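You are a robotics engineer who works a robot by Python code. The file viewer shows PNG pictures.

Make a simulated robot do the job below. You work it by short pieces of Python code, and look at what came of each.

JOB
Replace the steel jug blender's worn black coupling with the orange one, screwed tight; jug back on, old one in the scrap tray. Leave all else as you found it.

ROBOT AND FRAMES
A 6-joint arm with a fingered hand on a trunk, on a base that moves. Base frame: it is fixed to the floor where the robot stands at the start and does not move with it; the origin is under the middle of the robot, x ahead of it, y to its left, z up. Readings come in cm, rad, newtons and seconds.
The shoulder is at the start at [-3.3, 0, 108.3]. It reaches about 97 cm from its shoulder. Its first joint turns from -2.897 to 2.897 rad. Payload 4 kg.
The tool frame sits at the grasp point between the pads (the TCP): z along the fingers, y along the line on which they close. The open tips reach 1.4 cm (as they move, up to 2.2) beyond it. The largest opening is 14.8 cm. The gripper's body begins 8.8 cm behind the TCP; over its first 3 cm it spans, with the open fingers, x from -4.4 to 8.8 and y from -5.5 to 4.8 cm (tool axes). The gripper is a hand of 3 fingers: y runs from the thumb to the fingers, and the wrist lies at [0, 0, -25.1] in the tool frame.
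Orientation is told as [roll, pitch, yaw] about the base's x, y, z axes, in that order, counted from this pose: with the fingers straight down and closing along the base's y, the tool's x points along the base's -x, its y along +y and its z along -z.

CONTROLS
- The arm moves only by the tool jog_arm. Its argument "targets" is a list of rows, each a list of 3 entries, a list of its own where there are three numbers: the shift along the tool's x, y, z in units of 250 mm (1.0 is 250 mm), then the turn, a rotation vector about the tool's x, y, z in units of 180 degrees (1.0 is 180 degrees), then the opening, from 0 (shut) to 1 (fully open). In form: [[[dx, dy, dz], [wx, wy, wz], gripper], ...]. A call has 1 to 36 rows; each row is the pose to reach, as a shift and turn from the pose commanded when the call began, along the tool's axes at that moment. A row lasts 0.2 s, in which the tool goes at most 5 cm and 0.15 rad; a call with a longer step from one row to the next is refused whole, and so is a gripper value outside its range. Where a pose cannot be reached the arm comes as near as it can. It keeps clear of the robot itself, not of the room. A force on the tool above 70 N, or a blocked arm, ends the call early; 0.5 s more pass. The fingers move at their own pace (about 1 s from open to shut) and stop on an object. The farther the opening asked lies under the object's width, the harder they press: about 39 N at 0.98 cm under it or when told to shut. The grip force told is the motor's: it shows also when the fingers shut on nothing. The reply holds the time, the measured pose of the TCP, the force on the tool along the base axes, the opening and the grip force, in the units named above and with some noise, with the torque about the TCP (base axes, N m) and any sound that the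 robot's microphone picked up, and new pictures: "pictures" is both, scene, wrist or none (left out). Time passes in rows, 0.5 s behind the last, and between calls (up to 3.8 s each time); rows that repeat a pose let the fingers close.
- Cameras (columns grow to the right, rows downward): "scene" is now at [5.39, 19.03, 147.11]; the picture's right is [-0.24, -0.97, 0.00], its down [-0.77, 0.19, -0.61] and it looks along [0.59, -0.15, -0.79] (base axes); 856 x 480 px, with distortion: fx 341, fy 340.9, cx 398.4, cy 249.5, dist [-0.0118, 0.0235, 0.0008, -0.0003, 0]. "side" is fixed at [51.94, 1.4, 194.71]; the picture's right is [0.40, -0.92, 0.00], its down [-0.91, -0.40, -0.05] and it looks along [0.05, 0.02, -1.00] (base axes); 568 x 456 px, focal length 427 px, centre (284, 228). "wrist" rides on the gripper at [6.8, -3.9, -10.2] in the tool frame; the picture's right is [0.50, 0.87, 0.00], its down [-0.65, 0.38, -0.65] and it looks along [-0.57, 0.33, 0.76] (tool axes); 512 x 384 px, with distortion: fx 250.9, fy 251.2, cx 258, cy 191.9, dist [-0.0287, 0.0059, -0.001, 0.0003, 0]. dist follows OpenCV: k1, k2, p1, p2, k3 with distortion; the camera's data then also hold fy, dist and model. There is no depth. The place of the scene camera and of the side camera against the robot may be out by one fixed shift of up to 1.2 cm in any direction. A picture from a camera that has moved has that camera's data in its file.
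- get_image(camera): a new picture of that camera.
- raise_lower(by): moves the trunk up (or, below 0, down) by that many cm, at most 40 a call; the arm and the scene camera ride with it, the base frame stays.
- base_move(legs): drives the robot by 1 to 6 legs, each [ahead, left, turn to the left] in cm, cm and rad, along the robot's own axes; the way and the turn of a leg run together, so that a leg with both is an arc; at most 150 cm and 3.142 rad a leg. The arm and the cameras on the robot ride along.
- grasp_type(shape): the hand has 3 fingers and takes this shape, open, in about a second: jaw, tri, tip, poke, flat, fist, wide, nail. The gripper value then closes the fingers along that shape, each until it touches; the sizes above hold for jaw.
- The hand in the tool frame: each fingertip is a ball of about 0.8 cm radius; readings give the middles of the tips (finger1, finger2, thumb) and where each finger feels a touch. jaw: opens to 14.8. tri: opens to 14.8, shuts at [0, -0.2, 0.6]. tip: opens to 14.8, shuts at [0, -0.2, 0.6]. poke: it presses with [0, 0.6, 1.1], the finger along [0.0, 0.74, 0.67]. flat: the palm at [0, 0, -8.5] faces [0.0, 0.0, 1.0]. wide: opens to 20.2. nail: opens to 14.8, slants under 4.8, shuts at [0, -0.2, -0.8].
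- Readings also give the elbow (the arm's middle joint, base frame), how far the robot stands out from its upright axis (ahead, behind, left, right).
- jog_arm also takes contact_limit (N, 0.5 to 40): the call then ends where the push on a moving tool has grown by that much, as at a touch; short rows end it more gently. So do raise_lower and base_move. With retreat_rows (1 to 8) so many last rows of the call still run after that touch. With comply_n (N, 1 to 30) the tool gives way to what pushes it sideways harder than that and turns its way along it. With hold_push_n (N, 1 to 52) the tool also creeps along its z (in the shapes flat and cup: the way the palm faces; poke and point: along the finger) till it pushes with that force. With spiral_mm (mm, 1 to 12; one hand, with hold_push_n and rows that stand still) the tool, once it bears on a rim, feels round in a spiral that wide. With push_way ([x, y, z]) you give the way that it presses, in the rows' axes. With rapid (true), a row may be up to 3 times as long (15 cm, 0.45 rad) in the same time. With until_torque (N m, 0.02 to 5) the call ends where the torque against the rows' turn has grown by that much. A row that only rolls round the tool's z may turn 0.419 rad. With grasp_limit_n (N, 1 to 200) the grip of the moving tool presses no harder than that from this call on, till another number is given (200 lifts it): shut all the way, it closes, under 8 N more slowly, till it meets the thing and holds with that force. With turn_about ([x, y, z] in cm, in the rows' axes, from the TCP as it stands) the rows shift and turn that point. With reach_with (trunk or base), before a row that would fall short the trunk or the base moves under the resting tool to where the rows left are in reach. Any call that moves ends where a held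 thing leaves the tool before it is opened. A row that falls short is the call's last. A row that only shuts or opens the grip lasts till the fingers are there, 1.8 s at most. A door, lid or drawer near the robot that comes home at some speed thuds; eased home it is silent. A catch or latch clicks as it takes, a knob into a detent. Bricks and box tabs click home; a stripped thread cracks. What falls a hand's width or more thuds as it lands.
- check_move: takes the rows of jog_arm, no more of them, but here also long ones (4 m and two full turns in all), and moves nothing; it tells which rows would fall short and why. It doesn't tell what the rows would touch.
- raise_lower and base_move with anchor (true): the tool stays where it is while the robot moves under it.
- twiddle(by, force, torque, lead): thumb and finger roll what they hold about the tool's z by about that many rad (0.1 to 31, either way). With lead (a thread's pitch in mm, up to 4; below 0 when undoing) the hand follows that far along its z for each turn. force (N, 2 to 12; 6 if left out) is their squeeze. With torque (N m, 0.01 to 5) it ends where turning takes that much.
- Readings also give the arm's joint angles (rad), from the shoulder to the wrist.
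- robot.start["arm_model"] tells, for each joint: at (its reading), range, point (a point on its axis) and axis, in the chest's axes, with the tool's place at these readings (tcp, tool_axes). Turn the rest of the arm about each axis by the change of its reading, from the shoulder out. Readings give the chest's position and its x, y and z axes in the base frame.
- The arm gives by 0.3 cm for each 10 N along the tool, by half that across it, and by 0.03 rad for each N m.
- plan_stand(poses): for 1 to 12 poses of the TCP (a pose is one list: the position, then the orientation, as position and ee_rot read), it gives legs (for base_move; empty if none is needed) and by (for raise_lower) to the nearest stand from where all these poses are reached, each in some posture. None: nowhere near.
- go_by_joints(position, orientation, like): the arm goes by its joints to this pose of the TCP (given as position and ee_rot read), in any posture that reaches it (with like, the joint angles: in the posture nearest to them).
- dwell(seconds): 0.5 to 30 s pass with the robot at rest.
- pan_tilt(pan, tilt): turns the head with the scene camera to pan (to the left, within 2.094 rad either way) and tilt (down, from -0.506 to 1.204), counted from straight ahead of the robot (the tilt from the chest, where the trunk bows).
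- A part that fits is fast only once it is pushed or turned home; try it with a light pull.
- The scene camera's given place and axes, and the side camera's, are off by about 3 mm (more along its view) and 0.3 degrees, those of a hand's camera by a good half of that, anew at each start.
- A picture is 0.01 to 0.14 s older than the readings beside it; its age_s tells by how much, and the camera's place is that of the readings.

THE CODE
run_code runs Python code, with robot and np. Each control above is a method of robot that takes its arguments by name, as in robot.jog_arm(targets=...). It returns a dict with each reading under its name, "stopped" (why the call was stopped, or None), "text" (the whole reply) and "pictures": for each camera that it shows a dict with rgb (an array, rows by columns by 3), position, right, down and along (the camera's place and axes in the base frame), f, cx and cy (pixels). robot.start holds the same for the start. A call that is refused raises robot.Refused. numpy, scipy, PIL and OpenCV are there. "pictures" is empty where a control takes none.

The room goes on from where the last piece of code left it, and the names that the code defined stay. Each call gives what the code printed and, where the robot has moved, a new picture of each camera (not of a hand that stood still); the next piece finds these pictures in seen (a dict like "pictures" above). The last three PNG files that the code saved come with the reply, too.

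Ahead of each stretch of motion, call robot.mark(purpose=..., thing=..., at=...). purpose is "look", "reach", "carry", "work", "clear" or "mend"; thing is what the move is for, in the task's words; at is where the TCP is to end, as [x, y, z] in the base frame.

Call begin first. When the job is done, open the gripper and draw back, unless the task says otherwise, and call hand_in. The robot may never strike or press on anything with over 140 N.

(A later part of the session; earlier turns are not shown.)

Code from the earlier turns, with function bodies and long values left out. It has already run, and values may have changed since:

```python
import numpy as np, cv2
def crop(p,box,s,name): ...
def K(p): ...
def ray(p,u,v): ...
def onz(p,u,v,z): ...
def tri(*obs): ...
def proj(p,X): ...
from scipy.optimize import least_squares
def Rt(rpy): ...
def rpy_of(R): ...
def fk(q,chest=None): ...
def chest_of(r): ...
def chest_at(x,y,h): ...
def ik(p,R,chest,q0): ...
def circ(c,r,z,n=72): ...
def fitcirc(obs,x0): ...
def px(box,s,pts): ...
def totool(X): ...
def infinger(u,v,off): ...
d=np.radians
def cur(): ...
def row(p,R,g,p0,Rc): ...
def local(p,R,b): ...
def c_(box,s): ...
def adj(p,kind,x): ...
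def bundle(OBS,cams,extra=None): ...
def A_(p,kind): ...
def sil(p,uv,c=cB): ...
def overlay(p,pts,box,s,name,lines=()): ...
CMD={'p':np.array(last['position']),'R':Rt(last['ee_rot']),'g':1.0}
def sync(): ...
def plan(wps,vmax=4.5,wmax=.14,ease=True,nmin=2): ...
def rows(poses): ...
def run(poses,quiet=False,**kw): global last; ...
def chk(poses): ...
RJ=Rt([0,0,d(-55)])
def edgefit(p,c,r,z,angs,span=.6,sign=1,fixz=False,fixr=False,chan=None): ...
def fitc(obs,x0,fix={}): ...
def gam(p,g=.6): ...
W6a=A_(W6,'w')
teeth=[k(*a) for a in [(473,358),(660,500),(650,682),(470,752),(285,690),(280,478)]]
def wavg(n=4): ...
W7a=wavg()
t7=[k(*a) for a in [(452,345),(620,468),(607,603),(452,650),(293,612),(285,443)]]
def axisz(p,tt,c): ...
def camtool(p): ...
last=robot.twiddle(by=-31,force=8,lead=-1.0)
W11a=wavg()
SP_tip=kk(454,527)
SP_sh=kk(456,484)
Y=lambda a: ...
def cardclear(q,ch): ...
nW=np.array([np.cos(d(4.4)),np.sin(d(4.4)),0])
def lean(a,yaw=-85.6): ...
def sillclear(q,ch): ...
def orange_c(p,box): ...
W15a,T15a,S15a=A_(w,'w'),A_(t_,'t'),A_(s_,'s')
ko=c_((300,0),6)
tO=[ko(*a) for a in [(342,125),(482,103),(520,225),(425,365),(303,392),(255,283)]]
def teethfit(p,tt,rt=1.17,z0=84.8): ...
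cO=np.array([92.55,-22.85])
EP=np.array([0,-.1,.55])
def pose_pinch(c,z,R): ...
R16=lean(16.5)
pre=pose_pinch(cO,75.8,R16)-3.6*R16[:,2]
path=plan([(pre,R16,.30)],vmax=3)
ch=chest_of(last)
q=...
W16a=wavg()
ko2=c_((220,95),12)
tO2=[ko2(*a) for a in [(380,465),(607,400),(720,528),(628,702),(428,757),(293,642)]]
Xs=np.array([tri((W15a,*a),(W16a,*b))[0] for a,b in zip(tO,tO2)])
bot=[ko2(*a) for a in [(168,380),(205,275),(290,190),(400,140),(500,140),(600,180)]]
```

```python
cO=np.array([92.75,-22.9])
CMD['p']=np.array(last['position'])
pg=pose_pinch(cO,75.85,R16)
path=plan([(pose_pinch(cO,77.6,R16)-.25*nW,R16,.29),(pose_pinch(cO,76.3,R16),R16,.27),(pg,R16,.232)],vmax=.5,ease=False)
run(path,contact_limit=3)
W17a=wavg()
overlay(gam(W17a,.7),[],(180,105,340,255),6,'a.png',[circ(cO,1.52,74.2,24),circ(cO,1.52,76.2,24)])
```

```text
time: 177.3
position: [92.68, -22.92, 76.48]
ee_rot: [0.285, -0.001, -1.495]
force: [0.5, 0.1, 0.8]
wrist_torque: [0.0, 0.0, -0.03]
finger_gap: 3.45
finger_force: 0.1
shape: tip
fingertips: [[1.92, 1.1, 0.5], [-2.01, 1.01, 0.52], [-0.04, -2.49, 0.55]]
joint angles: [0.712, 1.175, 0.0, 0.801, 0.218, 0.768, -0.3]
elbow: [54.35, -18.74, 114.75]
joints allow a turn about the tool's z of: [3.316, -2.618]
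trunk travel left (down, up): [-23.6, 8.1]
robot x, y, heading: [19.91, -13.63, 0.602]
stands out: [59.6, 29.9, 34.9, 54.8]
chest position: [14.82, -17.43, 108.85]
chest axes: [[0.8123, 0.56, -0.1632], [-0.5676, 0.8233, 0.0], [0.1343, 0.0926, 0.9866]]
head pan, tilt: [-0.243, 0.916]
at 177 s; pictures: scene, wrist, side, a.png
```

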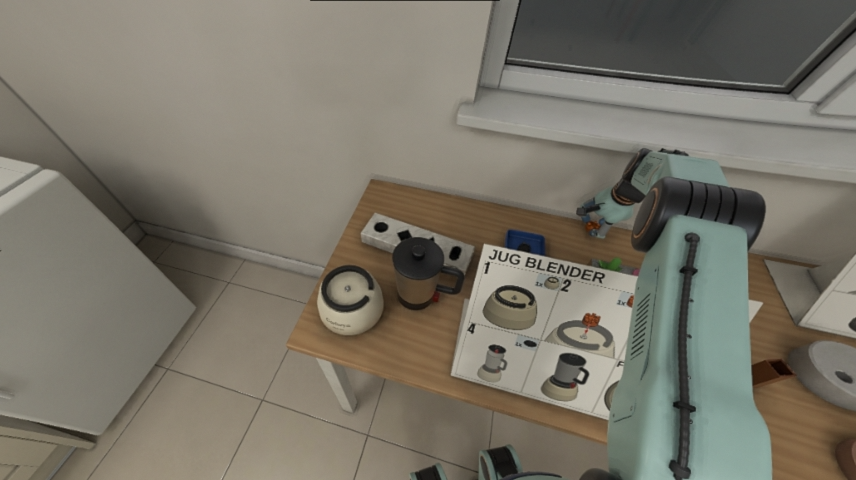

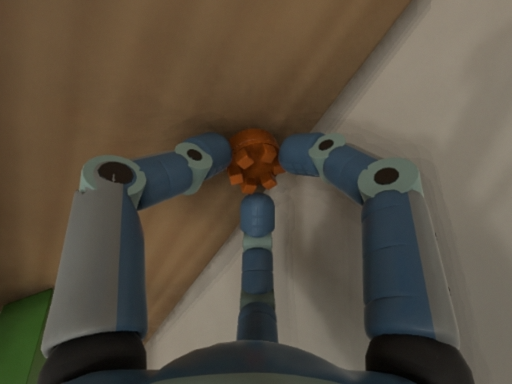

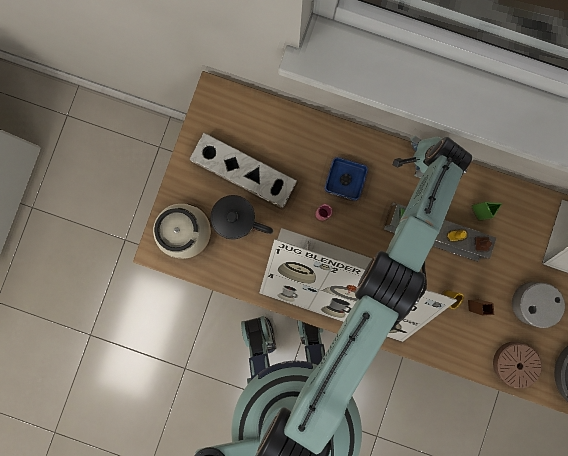

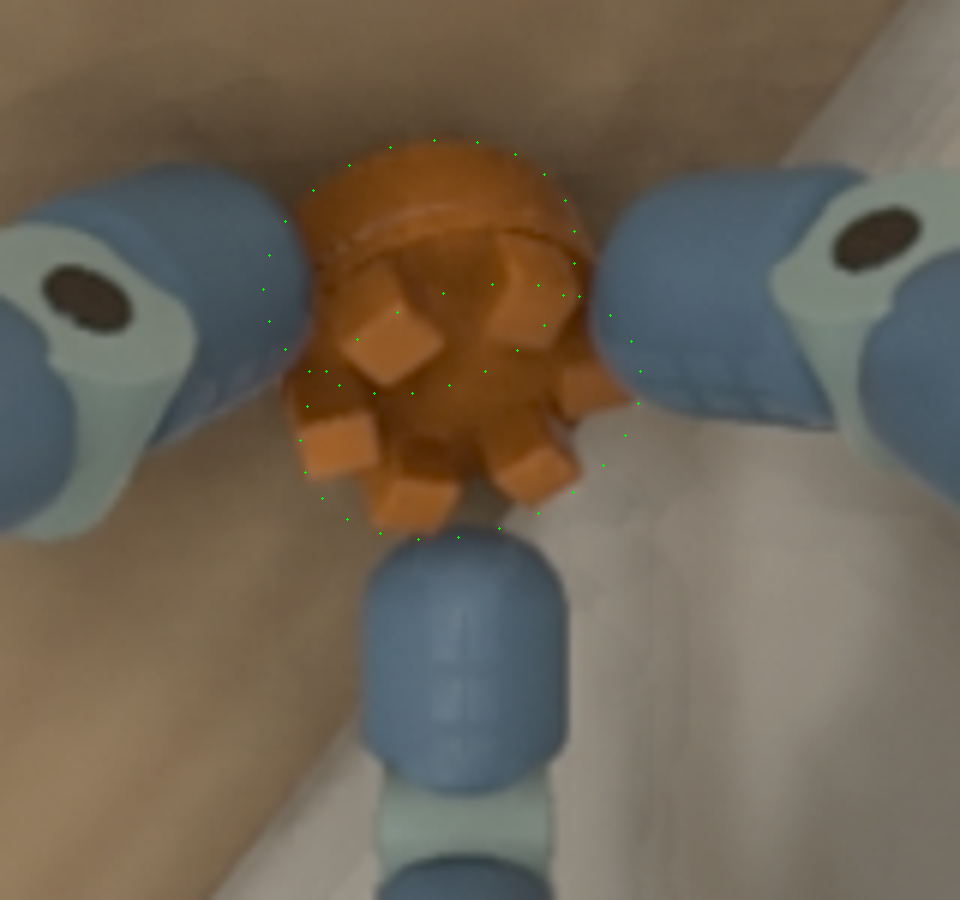

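```python
CMD['p']=np.array(last['position'])
robot.mark(purpose="carry",thing="orange coupling",at=[85.4,-23.5,75.65])
path=[]
for a_ in [16.0,15.2,14.2,13,11.7,10.4,9.1,7.8,6.5,5.2,3.9,2.6,1.5,.6,0]:
    drag=25.6*(np.sin(d(16.5))-np.sin(d(a_)))
    R_=lean(a_); path.append((pose_pinch(cO-drag*nW[:2],75.09+2.4*np.sin(d(a_)),R_),R_,.232))
print(path[0][0],path[-1][0])
run(path,contact_limit=4)
W18a=wavg()
cO2=cO-drag*nW[:2]
overlay(gam(W18a,.7),[],(180,105,340,255),6,'a.png',[circ(cO2,1.52,74.2,24),circ(cO2,1.52,76.2,24)])
```

```text
[ 92.481 -22.921  76.308] [ 85.6  -23.45  75.64]
time: 181.1
position: [85.48, -23.64, 75.61]
ee_rot: [-0.001, 0.0, -1.492]
force: [1.7, -1.3, 1.7]
wrist_torque: [-0.03, -0.02, 0.04]
finger_gap: 3.34
finger_force: 0.1
shape: tip
fingertips: [[2.15, 1.19, 0.59], [-2.16, 1.17, 0.7], [0.01, -2.5, 0.68]]
touch: [[1.62, 1.36, 1.04], [-1.66, 1.3, 0.96], -]
joint angles: [0.712, 1.171, 0.0, 0.81, 0.124, 1.04, -0.243]
elbow: [54.29, -18.61, 114.98]
joints allow a turn about the tool's z of: [3.142, -2.618]
trunk travel left (down, up): [-23.6, 8.1]
robot x, y, heading: [19.92, -13.64, 0.602]
stands out: [54.5, 29.9, 34.9, 51.8]
chest position: [14.82, -17.45, 108.85]
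chest axes: [[0.8123, 0.56, -0.1631], [-0.5676, 0.8233, 0.0001], [0.1344, 0.0925, 0.9866]]
head pan, tilt: [-0.243, 0.916]
at 181 s; pictures: scene, wrist, side, a.png
```

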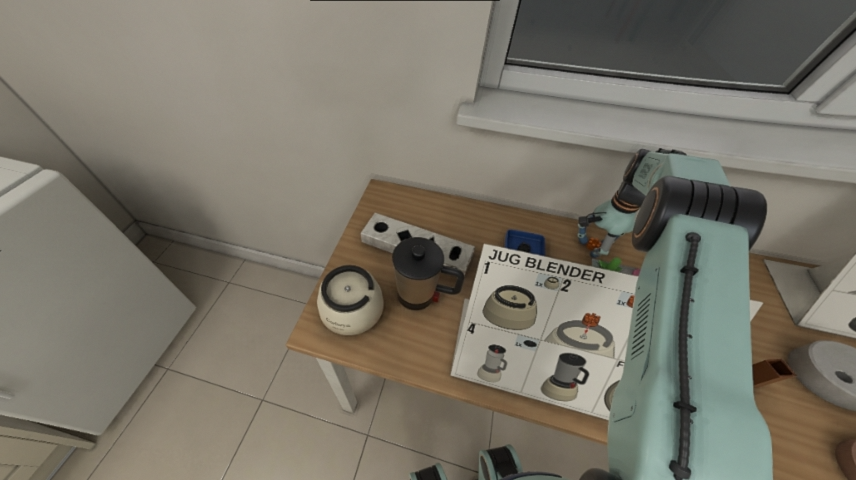

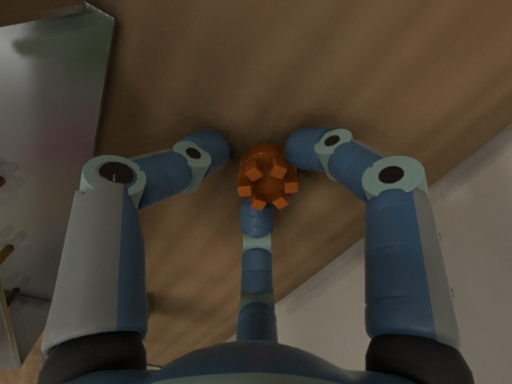

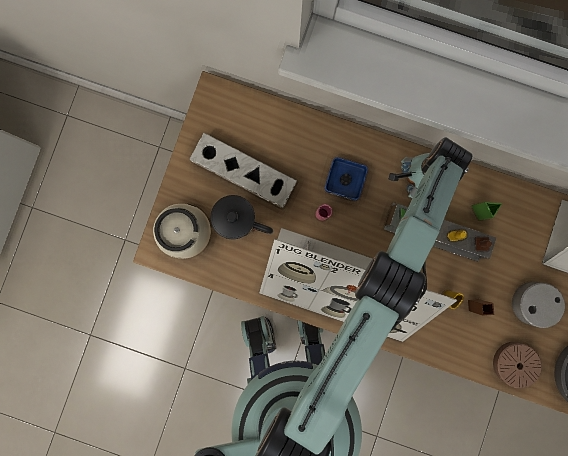

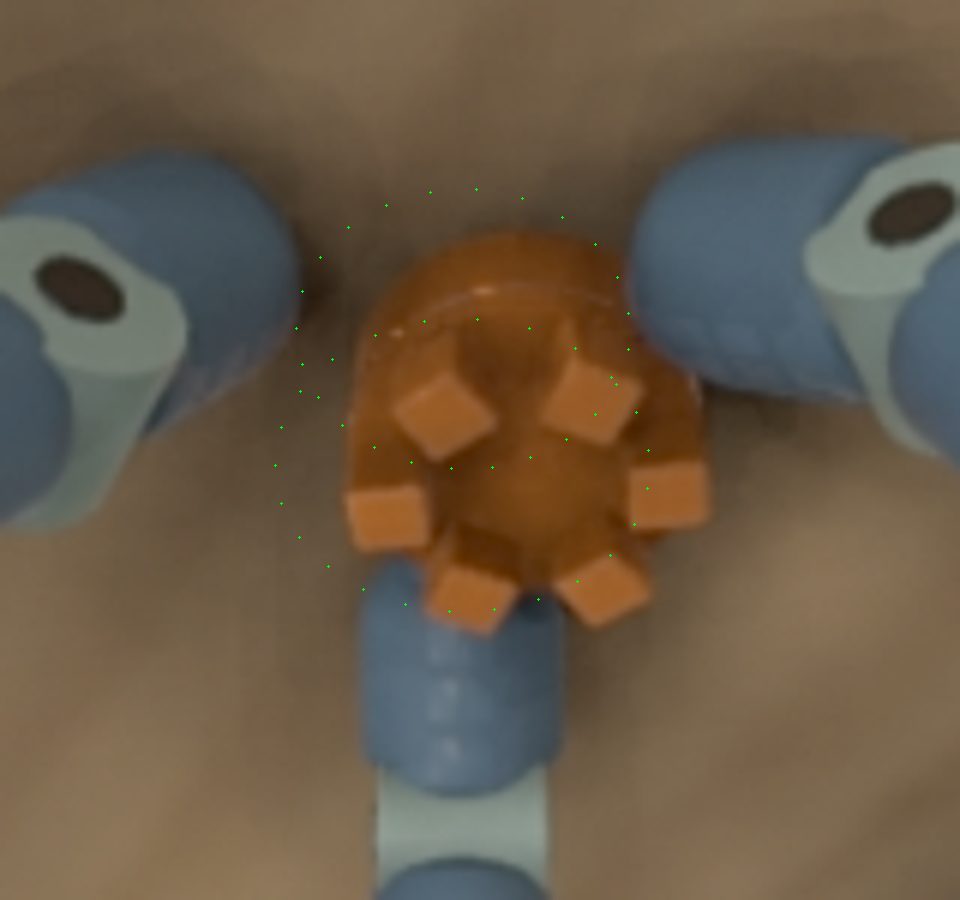

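```python
k3=c_((180,105),6)
t18=[k3(*a) for a in [(445,413),(590,403),(668,493),(603,592),(470,598),(388,518)]]
c18,ph,_=teethfit(W18a,t18,z0=76.2);X18=np.array([onz(W18a,*a,76.2) for a in t18]).mean(0);print(c18,X18)
RO=lean(0)
CMD['p']=np.array(last['position'])
pg=np.r_[X18[:2],75.72]-RO@np.array([0,-.03,0]);print(pg)
path=[((CMD['p']+pg)/2+[0,0,.04],RO,.232),(pg,RO,.21),(pg,RO,0),(pg,RO,0)]
run(path,grasp_limit_n=7)
W19a=wavg()
overlay(gam(W19a,.7),[],(180,105,340,255),6,'a.png',[circ(X18,1.52,74.2,24),circ(X18,1.52,76.2,24)])
```

```text
[ 86.157 -23.457  76.131] [ 86.122 -23.414  76.2  ]
[ 86.152 -23.411  75.72 ]
time: 183.0
position: [86.14, -23.33, 75.68]
ee_rot: [0.001, -0.002, -1.492]
force: [0.0, 0.1, -0.2]
mean force: [-0.16, -0.11, -0.2]
wrist_torque: [0.01, 0.0, -0.03]
finger_gap: 3.07
finger_force: 6.6
shape: tip
fingertips: [[1.92, 0.8, 0.41], [-2.12, 1.02, 0.55], [-0.01, -1.91, 0.43]]
touch: [[1.49, 0.87, 0.49], [-1.53, 0.92, 0.48], [-0.05, -1.17, 0.47]]
joint angles: [0.709, 1.196, 0.0, 0.75, 0.12, 1.072, -0.234]
elbow: [54.08, -18.6, 113.79]
joints allow a turn about the tool's z of: [3.142, -2.793]
trunk travel left (down, up): [-23.6, 8.1]
robot x, y, heading: [19.91, -13.63, 0.602]
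stands out: [55.1, 29.9, 34.9, 51.8]
chest position: [14.81, -17.44, 108.85]
chest axes: [[0.8123, 0.56, -0.1632], [-0.5676, 0.8233, 0.0], [0.1343, 0.0926, 0.9866]]
head pan, tilt: [-0.243, 0.916]
at 183 s; pictures: scene, wrist, side, a.png
```

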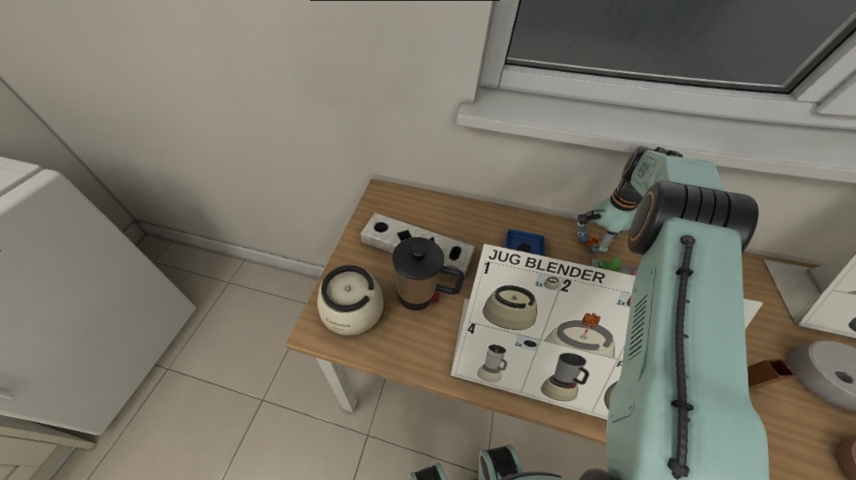

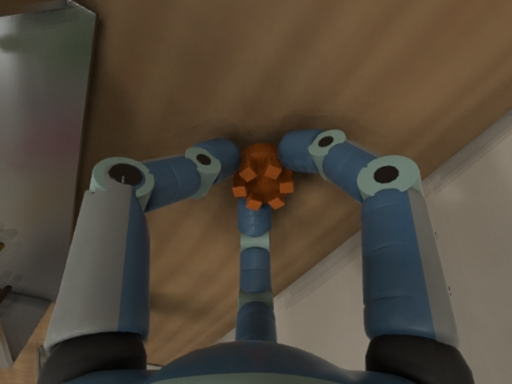

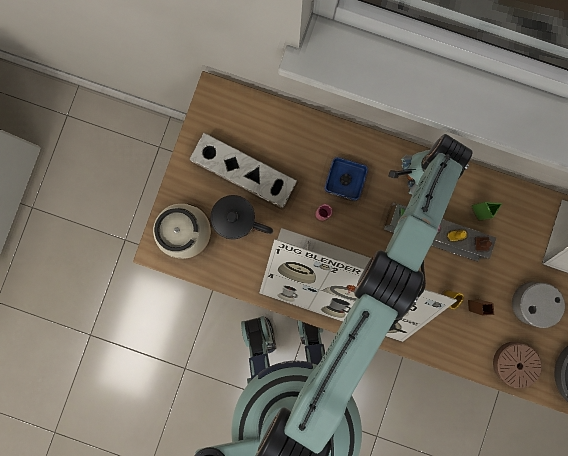

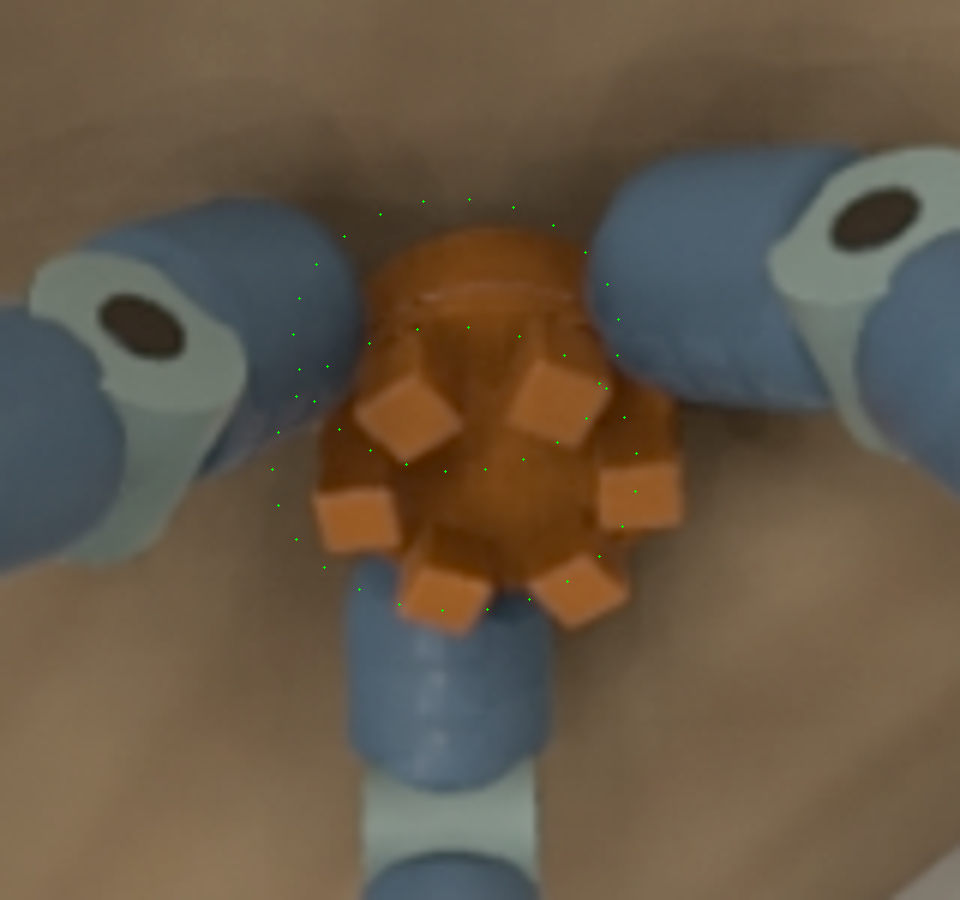

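```python
GO=dict(p=np.array(last['position']),W=W19a)
cS=np.array([45.83,29.65])
robot.mark(purpose="carry",thing="orange coupling",at=[*cS,85.2])
CMD['g']=0.;p=CMD['p'].copy()
lift=[(p+[-.1,0,.7],RO,0),(p+[-.35,.1,1.6],RO,0)]
CMDs=dict(CMD);CMD['p']=lift[-1][0]
tgt=np.r_[cS,89.0]-RJ@np.array([0,.35,0])
path=plan([([84.6,-21.5,80.5],RO,0),([81.5,-14,86],Y(-82),0),([75,0,92],Y(-75),0),([66,13.5,96.5],Y(-68),0),([55,24.5,97],Y(-60),0),([47.2,29,94],Y(-56),0),(tgt,RJ,0)],vmax=4)
CMD.update(CMDs);path=lift+path
ch=chest_of(last);q=np.array(last['joint angles']);mc=[]
for p_,R_,g_ in path:
    q,e=ik(np.array(p_),R_,ch,q);mc.append((min(cardclear(q,ch).values()),sillclear(q,ch)))
print(len(path),mc)
assert min(m[0] for m in mc)>10 and min(m[1] for m in mc)>.8
run(path,grasp_limit_n=7)
W20a=wavg()
overlay(gam(W20a,.7),[],(200,85,320,225),8,'a.png',[circ(cS,.25,83.85,12),circ(cS,.68,83.0,24)])
```

```text
23 [(12.5, 1.1), (13.3, 1.3), (15.0, 2.0), (17.4, 2.9), (19.3, 3.8), (20.8, 5.2), (22.0, 5.6), (22.9, 6.6), (22.6, 7.9), (21.2, 9.3), (19.7, 10.9), (18.0, 12.8), (16.4, 14.9), (15.4, 17.1), (15.2, 19.4), (15.9, 21.8), (17.3, 24.3), (19.1, 27.1), (21.3, 30.0), (23.5, 33.0), (25.1, 35.6), (25.4, 36.5), (25.5, 36.8)]
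time: 188.2
position: [45.37, 29.43, 88.83]
ee_rot: [0.002, 0.004, -0.963]
force: [0.4, 0.7, 0.4]
wrist_torque: [0.02, -0.01, 0.01]
finger_gap: 3.01
finger_force: 7.2
shape: tip
fingertips: [[1.95, 1.02, 0.49], [-1.93, 1.01, 0.48], [0.01, -1.77, 0.41]]
touch: [[1.48, 0.93, 0.51], [-1.59, 1.06, 0.47], [-0.02, -1.18, 0.46]]
joint angles: [-0.419, 0.506, 0.0, 1.7, -0.091, 0.787, 0.473]
elbow: [32.32, 5.08, 135.9]
joints allow a turn about the tool's z of: [2.443, -3.491]
trunk travel left (down, up): [-23.6, 8.1]
robot x, y, heading: [19.91, -13.64, 0.602]
stands out: [51.2, 29.9, 34.9, 26.0]
chest position: [14.81, -17.44, 108.85]
chest axes: [[0.8123, 0.56, -0.1631], [-0.5676, 0.8233, 0.0001], [0.1343, 0.0925, 0.9866]]
head pan, tilt: [-0.243, 0.916]
at 188 s; pictures: scene, wrist, side, a.png
```

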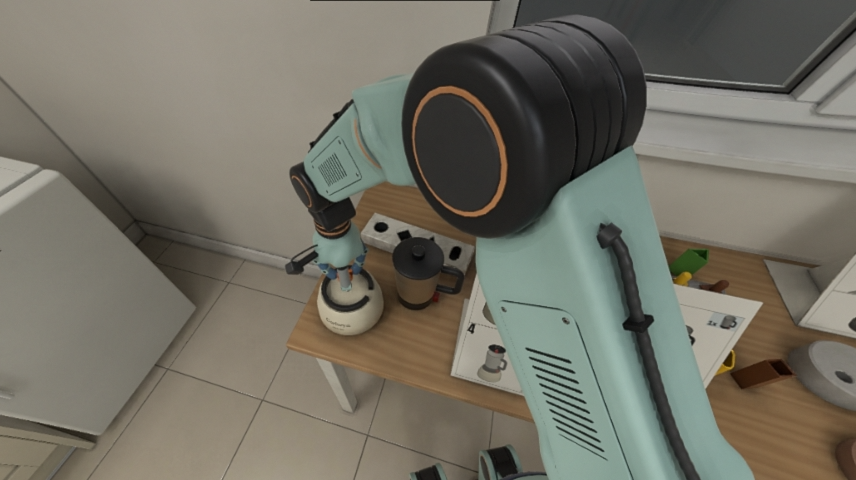

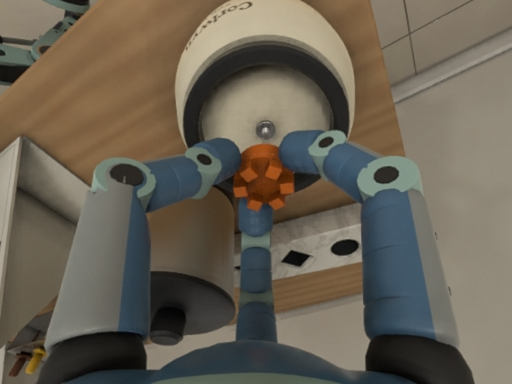

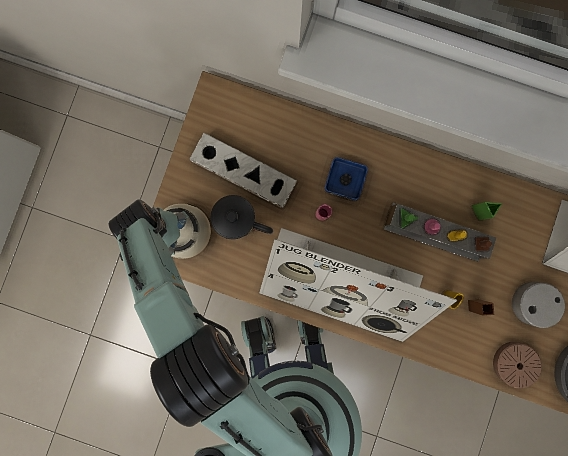

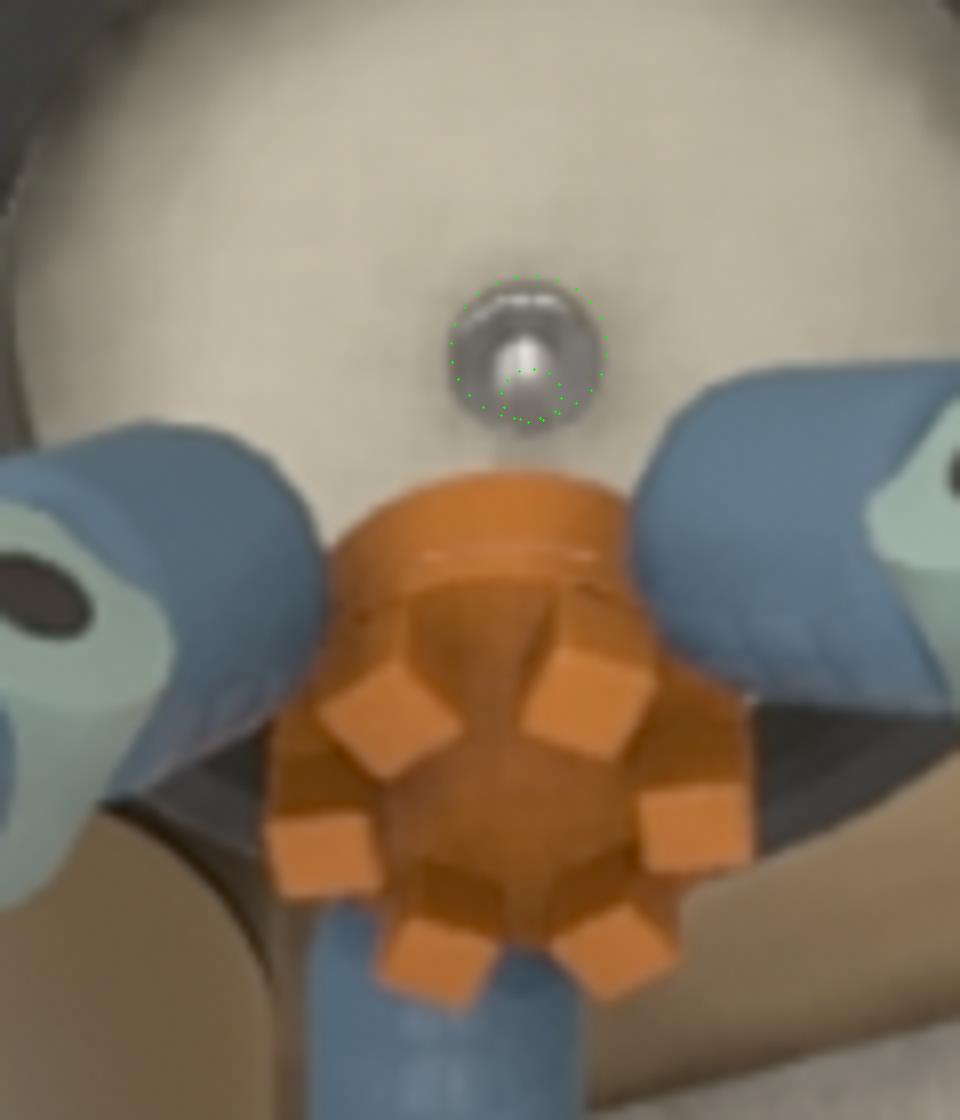

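```python
k4=c_((200,85),8)
t20=[k4(*a) for a in [(391,719),(588,702),(697,827),(617,955),(438,967),(324,855)]]
b20=[k4(*a) for a in [(345,540),(400,497),(450,479),(510,471),(570,479),(620,503)]]
pc,rp=camtool(W20a);Rc=Rt(rp);print(pc,rp)
c20,ph,e=teethfit(W20a,t20,rt=1.19,z0=89.3);print('teeth',c20,Rc.T@(c20-pc),e)
for dz in (.45,.52,.6):
    X=np.array([onz(W20a,*a,pc[2]+dz) for a in t20]).mean(0);print(dz,Rc.T@(X-pc))
for dz in (1.35,1.45,1.55):
    x,_=fitc([(W20a,b20)],[45.8,29.6,pc[2]-dz,1.5],{2:pc[2]-dz,3:1.54});print('bottom',Rc.T@(x[:3]-pc))
print('spindle shoulder',tri((W20a,*k4(526,357)),(W11a,*SP_sh)),'tip',tri((W20a,*k4(527,398)),(W11a,*SP_tip)))
print(onz(W20a,*k4(526,357),83.0))
ps_=[robot.get_image(camera='wrist')['pictures']['wrist']['position'] for _ in range(4)];print(np.array(ps_))
```

```text
[45.405 29.204 88.931] [ 0.     0.003 -0.958]
teeth [45.843 29.324 89.456] [-0.152  0.428 -0.526] 0.2709689711301077
0.45 [-0.206  0.464 -0.451]
0.52 [-0.156  0.433 -0.52 ]
0.6 [-0.098  0.397 -0.6  ]
bottom [-0.134  0.442  1.35 ]
bottom [-0.183  0.471  1.449]
bottom [-0.232  0.499  1.549]
spindle shoulder (array([45.815, 29.624, 83.15 ]), [0.0, 0.0]) tip (array([45.8  , 29.641, 83.945]), [0.02, 0.02])
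[45.889 29.601 83.   ]
[[38.34 32.49 99.09]
 [38.34 32.49 99.09]
 [38.34 32.49 99.09]
 [38.34 32.49 99.09]]
at 188 s; pictures: none, as the robot has not moved
```

```python
EO=np.array([-.16,.44,0])
p=CMD['p']+np.array([0.0,.29,0]);z0=p[2]
# heights counted from the measured height (mean of two readings)
dzc=CMD['p'][2]-88.9
zs=[88.5,88,87.5,87,86.5,86.1,85.8,85.6,85.45,85.3,85.15,85.0,84.85,84.7,84.55]
path=[([p[0],p[1],z+dzc],RJ,0) for z in zs]
run(path,contact_limit=2.5)
W21a=wavg()
print(camtool(W21a))
overlay(gam(W21a,.7),[],(170,45,350,225),5,'a.png',[circ(cS,5.735,82.55)])
```

```text
time: 191.7
position: [45.55, 29.84, 85.09]
ee_rot: [0.002, 0.004, -0.963]
force: [0.3, -0.1, 0.6]
wrist_torque: [0.03, -0.01, 0.0]
finger_gap: 2.97
finger_force: 7.2
shape: tip
fingertips: [[1.93, 1.01, 0.49], [-1.93, 1.01, 0.48], [0.09, -1.74, 0.5]]
touch: [[1.42, 0.99, 0.38], [-1.58, 0.98, 0.5], [-0.05, -1.2, 0.35]]
joint angles: [-0.417, 0.585, 0.0, 1.689, -0.098, 0.719, 0.482]
elbow: [33.21, 7.46, 133.42]
joints allow a turn about the tool's z of: [2.443, -3.491]
trunk travel left (down, up): [-23.6, 8.1]
robot x, y, heading: [19.91, -13.64, 0.602]
stands out: [51.7, 29.9, 34.9, 26.0]
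chest position: [14.81, -17.44, 108.85]
chest axes: [[0.8123, 0.56, -0.1631], [-0.5676, 0.8233, 0.0], [0.1343, 0.0926, 0.9866]]
head pan, tilt: [-0.243, 0.916]
stopped in row 15: the force on the tool changed by as much as was asked; the commanded pose now lies on the row's line, as far along as the tool got
(array([45.385, 29.876, 85.05 ]), array([ 0.   ,  0.004, -0.961]))
at 192 s; pictures: scene, wrist, side, a.png
```

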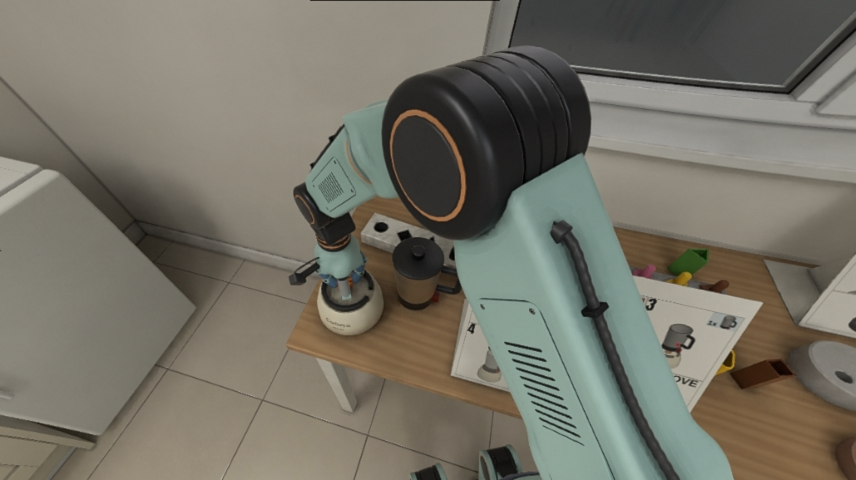

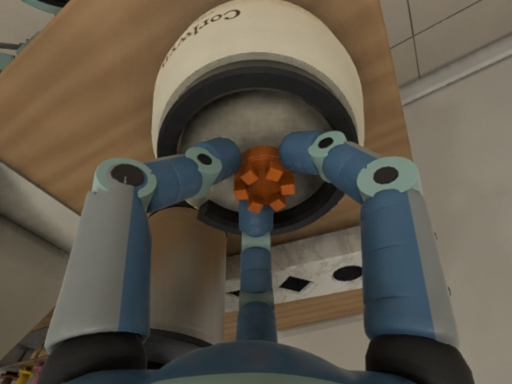

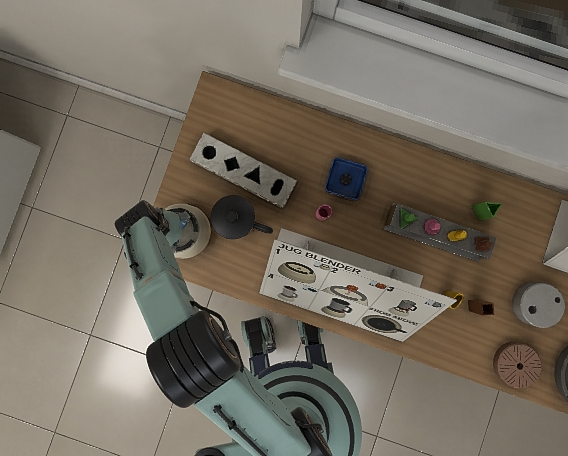

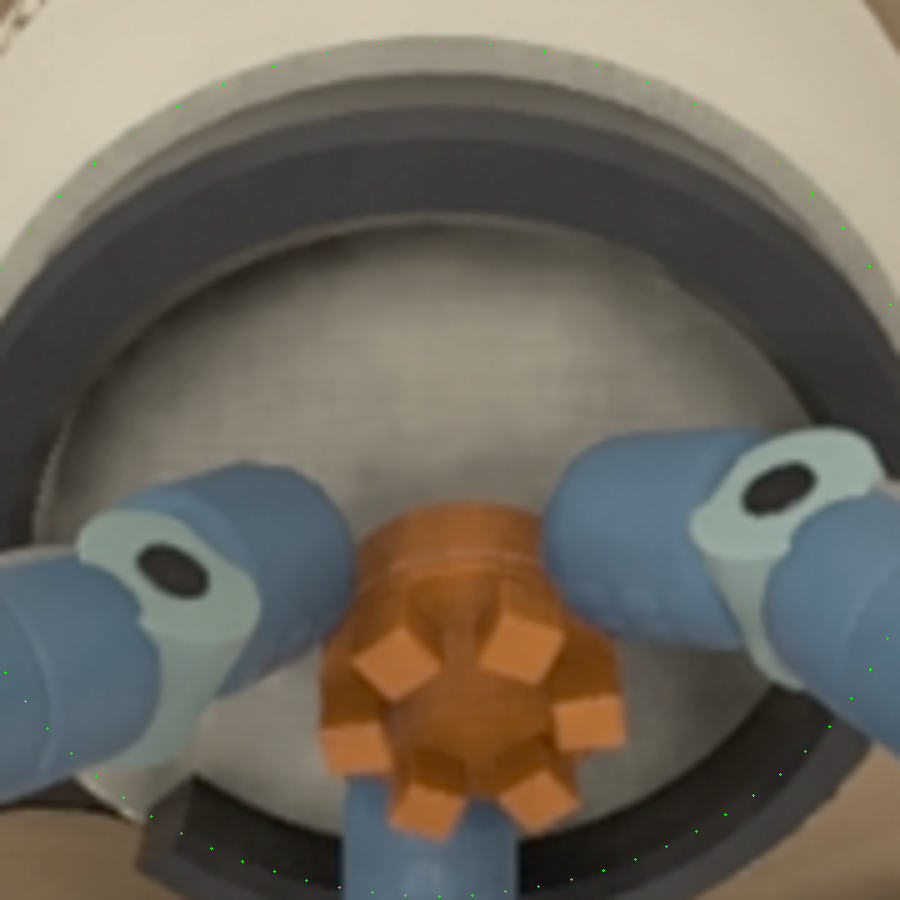

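```python
def ringfit(p,c0=cS,verbose=False):
    # light top rim of the motor base (near side) and the dark ring's inner top edge (near side)
    o=np.array(p['position']);az=np.arctan2(o[1]-c0[1],o[0]-c0[0])
    a1=edgefit(p,c0,5.75,82.55,az+np.radians(np.arange(-62,63,4)),span=.35,sign=1)
    x,e=fitc([(p,a1)],[*c0,82.55,5.75],{2:82.55,3:5.735})
    x2,e2=fitc([(p,a1)],[*c0,82.55,5.75],{3:5.735})
    return x[:3],round(e,3),x2[:3],len(a1)
for n_,p_ in (('W20',W20a),('W21',W21a),('W6',W6a),('W7',W7a)):
    print(n_,ringfit(p_))
k5=c_((170,45),5)
t21=[k5(*a) for a in [(399,661),(522,650),(589,722),(540,803),(428,811),(355,748)]]
print(teethfit(W21a,t21,rt=1.19,z0=85.5))
pc,rp=camtool(W21a);print(np.array([onz(W21a,*a,pc[2]+.53) for a in t21]).mean(0),np.array([onz(W21a,*a,pc[2]+.63) for a in t21]).mean(0))
print('black', teethfit(W6a,teeth,rt=1.19), teethfit(W7a,t7,rt=1.19))
```

```text
W20 (array([45.943, 29.587, 82.55 ]), np.float64(0.015), array([46.019, 29.57 , 81.882]), 30)
W21 (array([45.838, 29.632, 82.55 ]), np.float64(0.1), array([45.914, 29.625, 81.925]), 32)
W6 (array([45.95 , 29.582, 82.55 ]), np.float64(0.013), array([46.037, 29.556, 81.598]), 28)
W7 (array([45.879, 29.646, 82.549]), np.float64(0.02), array([45.951, 29.618, 81.903]), 29)
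(array([45.956, 29.982, 85.572]), np.float64(12.422246143878835), np.float64(0.23295493422462488))
[45.947 29.984 85.58 ] [45.868 30.017 85.68 ]
black (array([46.028, 29.522, 84.587]), np.float64(34.127035472036724), np.float64(0.8071549630929639)) (array([45.883, 29.667, 84.737]), np.float64(33.8381904891012), np.float64(1.3102933112150612))
at 192 s; pictures: none, as the robot has not moved
```

```python
def ringfit2(p,c0=cS):
    o=np.array(p['position']);az=np.arctan2(o[1]-c0[1],o[0]-c0[0])
    # inner top edge of the dark ring on the camera's side, and its outer silhouette at both sides
    a1=edgefit(p,c0,4.4,83.6,az+np.radians(np.arange(-60,61,4)),span=.5,sign=-1)
    x,e=fitc([(p,a1)],[*c0,83.6,4.4],{2:83.6})
    a2=edgefit(p,c0,5.5,83.3,az+np.radians(np.r_[np.arange(-85,-55,3),np.arange(58,88,3)]),span=.45,sign=1)
    x2,e2=fitc([(p,a2)],[*c0,83.3,5.5],{2:83.3})
    r_=np.array(p['right'])
    return x,round(e,3),x2,round(e2,3),'lateral',round(x[:3]@r_,3),round(x2[:3]@r_,3)
for n_,p_ in (('W20',W20a),('W21',W21a),('W6',W6a),('W7',W7a)): print(n_,ringfit2(p_))
print('spindle lateral',onz(W20a,*k4(526,357),83.05)@W20a['right'],'coupling lateral',teethfit(W21a,t21,rt=1.19,z0=85.5)[0]@W21a['right'])
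overlay(gam(W21a,.7),[[45.95,29.98,85.57],[45.77,29.65,85.57]],(130,20,390,260),4,'a.png',[circ([45.8,29.65],5.735,82.55),circ([45.8,29.65],4.4,83.6)])
```

```text
W20 (array([46.565, 29.589, 83.6  ,  4.713]), np.float64(0.066), array([46.287, 29.432, 83.3  ,  5.725]), np.float64(0.006), 'lateral', np.float64(46.644), np.float64(46.383))
W21 (array([45.654, 30.01 , 83.6  ,  4.139]), np.float64(0.089), array([46.247, 29.491, 83.3  ,  5.807]), np.float64(0.01), 'lateral', np.float64(46.747), np.float64(46.528))
W6 (array([46.242, 29.674, 83.6  ,  4.479]), np.float64(0.043), array([46.288, 29.42 , 83.3  ,  5.725]), np.float64(0.004), 'lateral', np.float64(46.341), np.float64(46.131))
W7 (array([46.657, 29.505, 83.6  ,  4.9  ]), np.float64(0.065), array([46.325, 29.458, 83.3  ,  5.814]), np.float64(0.011), 'lateral', np.float64(46.43), np.float64(46.247))
spindle lateral 46.36586244232569 coupling lateral 46.853875672389066
at 192 s; pictures: a.png
```

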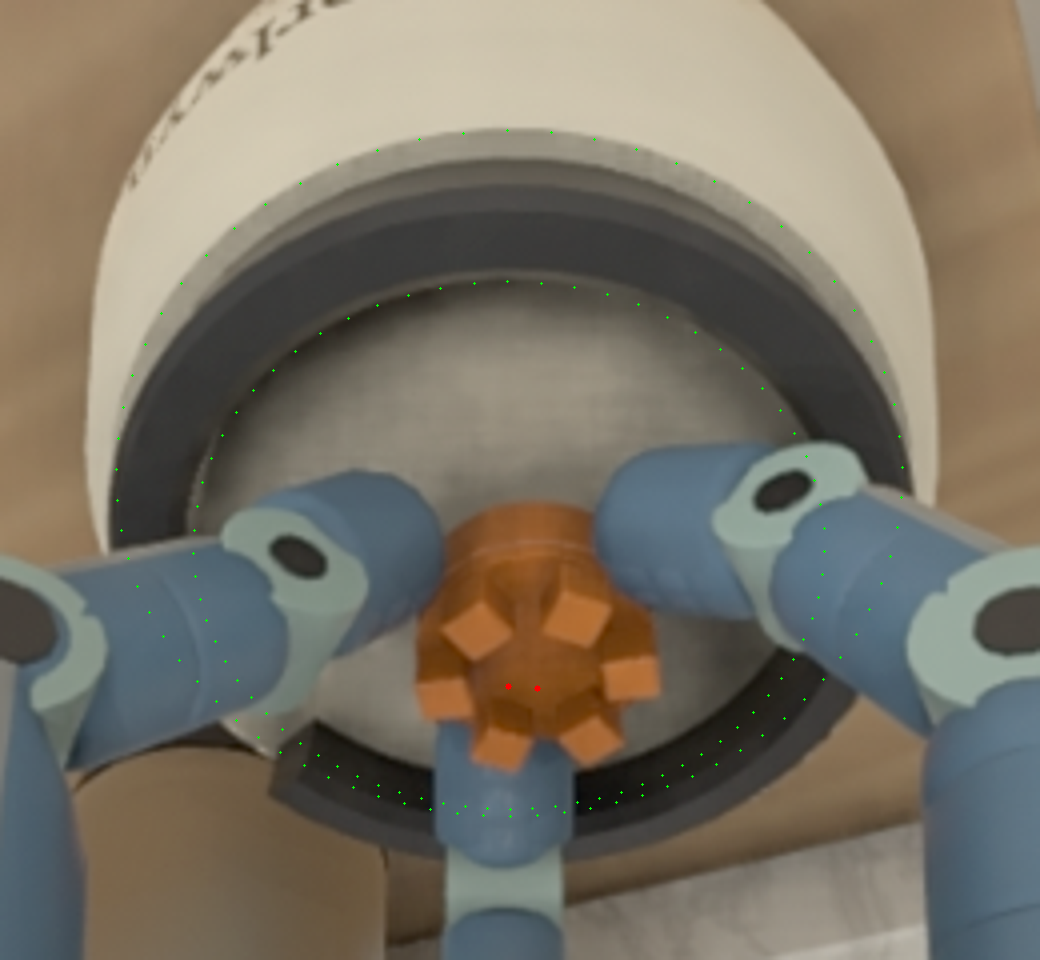

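```python
robot.mark(purpose="mend",thing="orange coupling",at=[45.35,29.5,84.85])
CMD['R']=RJ;p=CMD['p'].copy();sh=np.array([-.14,-.30,0])
path=[(p+[0,0,.3],RJ,0),(p+.6*sh+[0,0,.45],RJ,0),(p+sh+[0,0,.45],RJ,0)]+[(p+sh+[0,0,dz],RJ,0) for dz in (.3,.18,.06,-.06,-.18,-.3,-.42,-.54,-.66,-.78)]
run(path,contact_limit=2.5)
W22a=wavg()
print(camtool(W22a),ringfit2(W22a))
overlay(gam(W22a,.7),[],(170,45,350,225),5,'a.png',[circ(cS,5.735,82.55)])
```

```text
time: 194.0
position: [45.31, 29.53, 84.93]
ee_rot: [0.002, 0.004, -0.963]
force: [1.3, -0.2, 0.7]
wrist_torque: [0.0, -0.01, -0.02]
finger_gap: 3.02
finger_force: 7.3
shape: tip
fingertips: [[1.93, 1.01, 0.49], [-1.93, 1.01, 0.48], [0.11, -1.85, 0.41]]
touch: [[1.37, 0.88, 0.4], [-1.64, 1.01, 0.38], [-0.09, -1.17, 0.3]]
joint angles: [-0.417, 0.578, 0.0, 1.705, -0.099, 0.71, 0.482]
elbow: [33.16, 6.87, 133.72]
joints allow a turn about the tool's z of: [2.443, -3.491]
trunk travel left (down, up): [-23.6, 8.1]
robot x, y, heading: [19.91, -13.63, 0.602]
stands out: [51.3, 29.9, 34.9, 26.0]
chest position: [14.81, -17.44, 108.85]
chest axes: [[0.8123, 0.56, -0.1631], [-0.5676, 0.8233, 0.0], [0.1343, 0.0926, 0.9866]]
head pan, tilt: [-0.243, 0.916]
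stopped in row 9: the force on the tool changed by as much as was asked; the commanded pose now lies on the row's line, as far along as the tool got
(array([45.252, 29.441, 84.986]), array([-0.001,  0.003, -0.962])) (array([45.935, 29.769, 83.6  ,  4.284]), np.float64(0.104), array([46.317, 29.342, 83.3  ,  5.799]), np.float64(0.007), 'lateral', np.float64(46.578), np.float64(46.354))
at 194 s; pictures: scene, wrist, side, a.png
```

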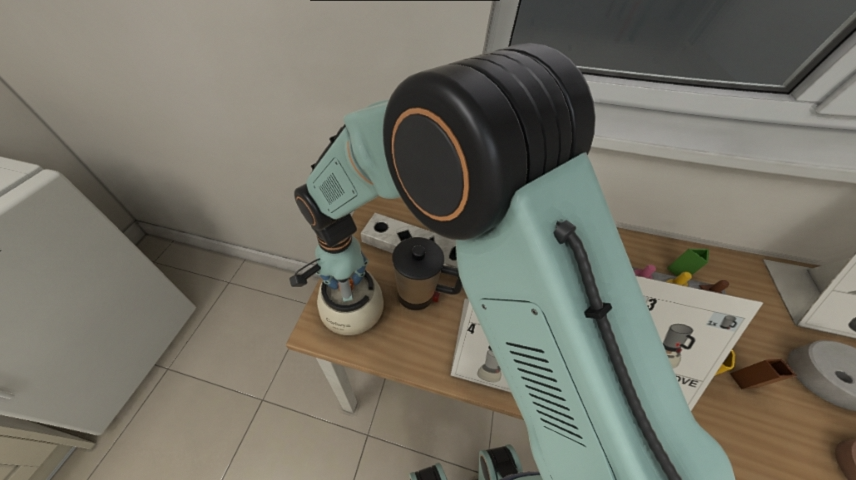

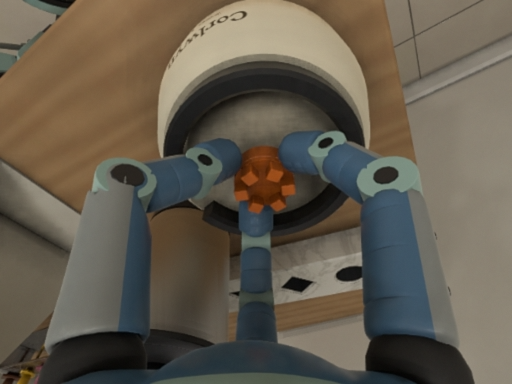

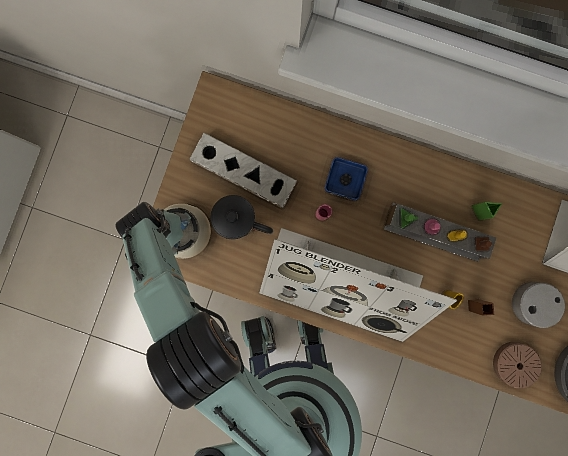

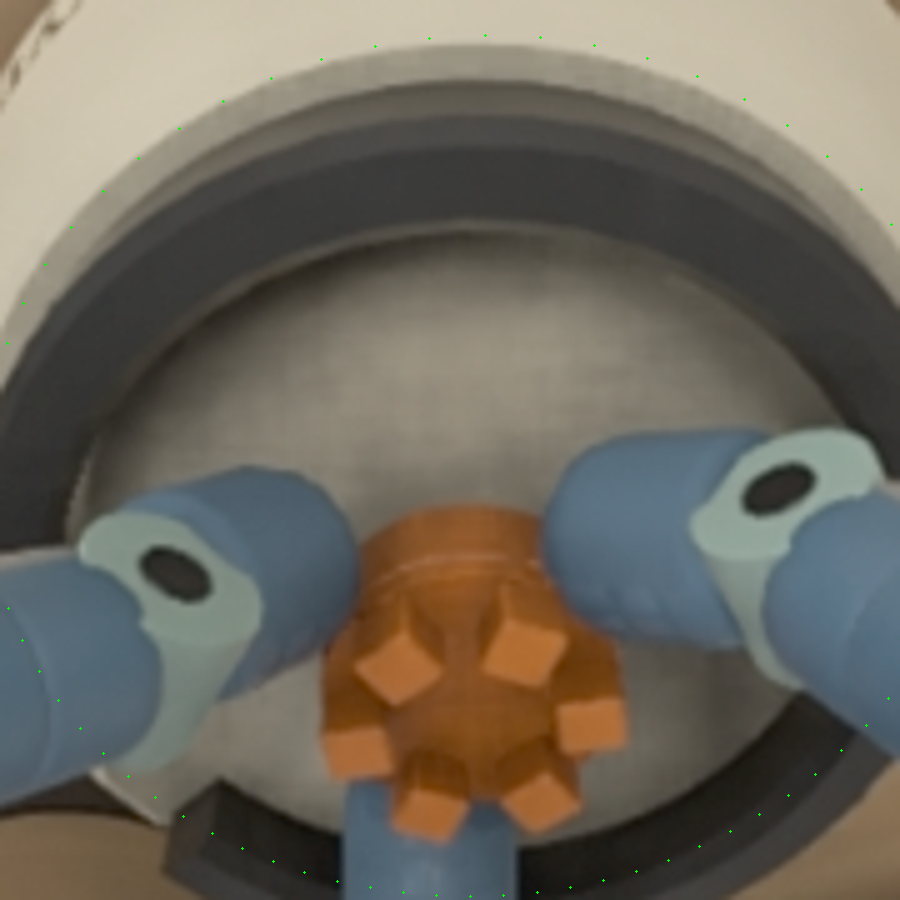

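```python
t22=[k5(*a) for a in [(401,665),(525,653),(591,726),(542,806),(430,815),(357,752)]]
def relpose(p,tt,rt=1.19,z0=85.5):
    c,ph,e=teethfit(p,tt,rt=rt,z0=z0)
    rg=ringfit2(p)[2]; f=np.array(p['along'])*[1,1,0];f/=np.linalg.norm(f)
    pc,rp=camtool(p)
    print('teeth',c,'phase',round(ph,1),'lateral',round((c-rg[:3])@np.array(p['right']),3),'depth',round((c-rg[:3])@f,3),'ring r',round(rg[3],3),'in tool',Rt(rp).T@(c-pc))
relpose(W22a,t22);relpose(W21a,t21)
relpose(W7a,t7);relpose(W6a,teeth)
rg=ringfit2(W20a)[2];f=np.array(W20a['along'])*[1,1,0];f/=np.linalg.norm(f);print((onz(W20a,*k4(526,357),83.05)-rg[:3])@f)
```

```text
teeth [45.844 29.559 85.549] phase 12.4 lateral -0.002 depth -0.52 ring r 5.799 in tool [-0.24   0.552 -0.564]
teeth [45.956 29.982 85.572] phase 12.4 lateral 0.326 depth -0.471 ring r 5.807 in tool [-0.238  0.529 -0.523]
teeth [45.883 29.667 84.737] phase 33.8 lateral 0.0 depth -0.489 ring r 5.814 in tool [ 0.036 -0.097 -0.281]
teeth [46.028 29.522 84.587] phase 34.1 lateral -0.021 depth -0.279 ring r 5.725 in tool [0.014 0.093 4.887]
-0.45689678352249097
at 194 s; pictures: none, as the robot has not moved
```

```python
robot.mark(purpose="work",thing="orange coupling",at=[45.83,29.62,84.8])
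EO=[-.14,.49,0.]
def rollrows(angs,g=0.): return [[[0,0,0],[0,0,float(a/np.pi)],g] for a in angs]
back=list(np.linspace(0,-2.7,11)[1:])
try:
    last=robot.jog_arm(targets=rollrows(back),turn_about=EO,hold_push_n=2,grasp_limit_n=9)
except robot.Refused as e:
    print('refused',e)
    last=robot.jog_arm(targets=rollrows(np.linspace(0,-2.7,20)[1:]),turn_about=EO,hold_push_n=2,grasp_limit_n=9)
print(last['text'])
W23a=wavg()
overlay(gam(W23a,.7),[],(170,45,350,225),5,'a.png',[circ(cS,5.735,82.55)])
```

```text
time: 196.5
position: [46.33, 29.48, 84.5]
ee_rot: [0.0, 0.003, 1.745]
force: [0.1, 0.3, -0.1]
wrist_torque: [0.0, 0.04, 0.0]
finger_gap: 2.94
finger_force: 8.9
shape: tip
fingertips: [[1.94, 0.94, 0.55], [-2.14, 1.08, 0.57], [0.11, -1.85, 0.41]]
touch: [[1.43, 0.87, 0.42], [-1.66, 1.03, 0.39], [-0.07, -1.06, 0.24]]
joint angles: [-0.403, 0.597, 0.0, 1.677, -0.099, 0.723, -2.239]
elbow: [34.07, 7.05, 133.28]
joints allow a turn about the tool's z of: [5.236, -0.698]
trunk travel left (down, up): [-23.6, 8.1]
robot x, y, heading: [19.91, -13.64, 0.602]
stands out: [52.4, 29.9, 34.9, 26.0]
chest position: [14.82, -17.43, 108.85]
chest axes: [[0.8123, 0.56, -0.1632], [-0.5676, 0.8233, 0.0], [0.1343, 0.0927, 0.9866]]
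head pan, tilt: [-0.243, 0.916]
at 196 s; pictures: scene, wrist, side, a.png
```

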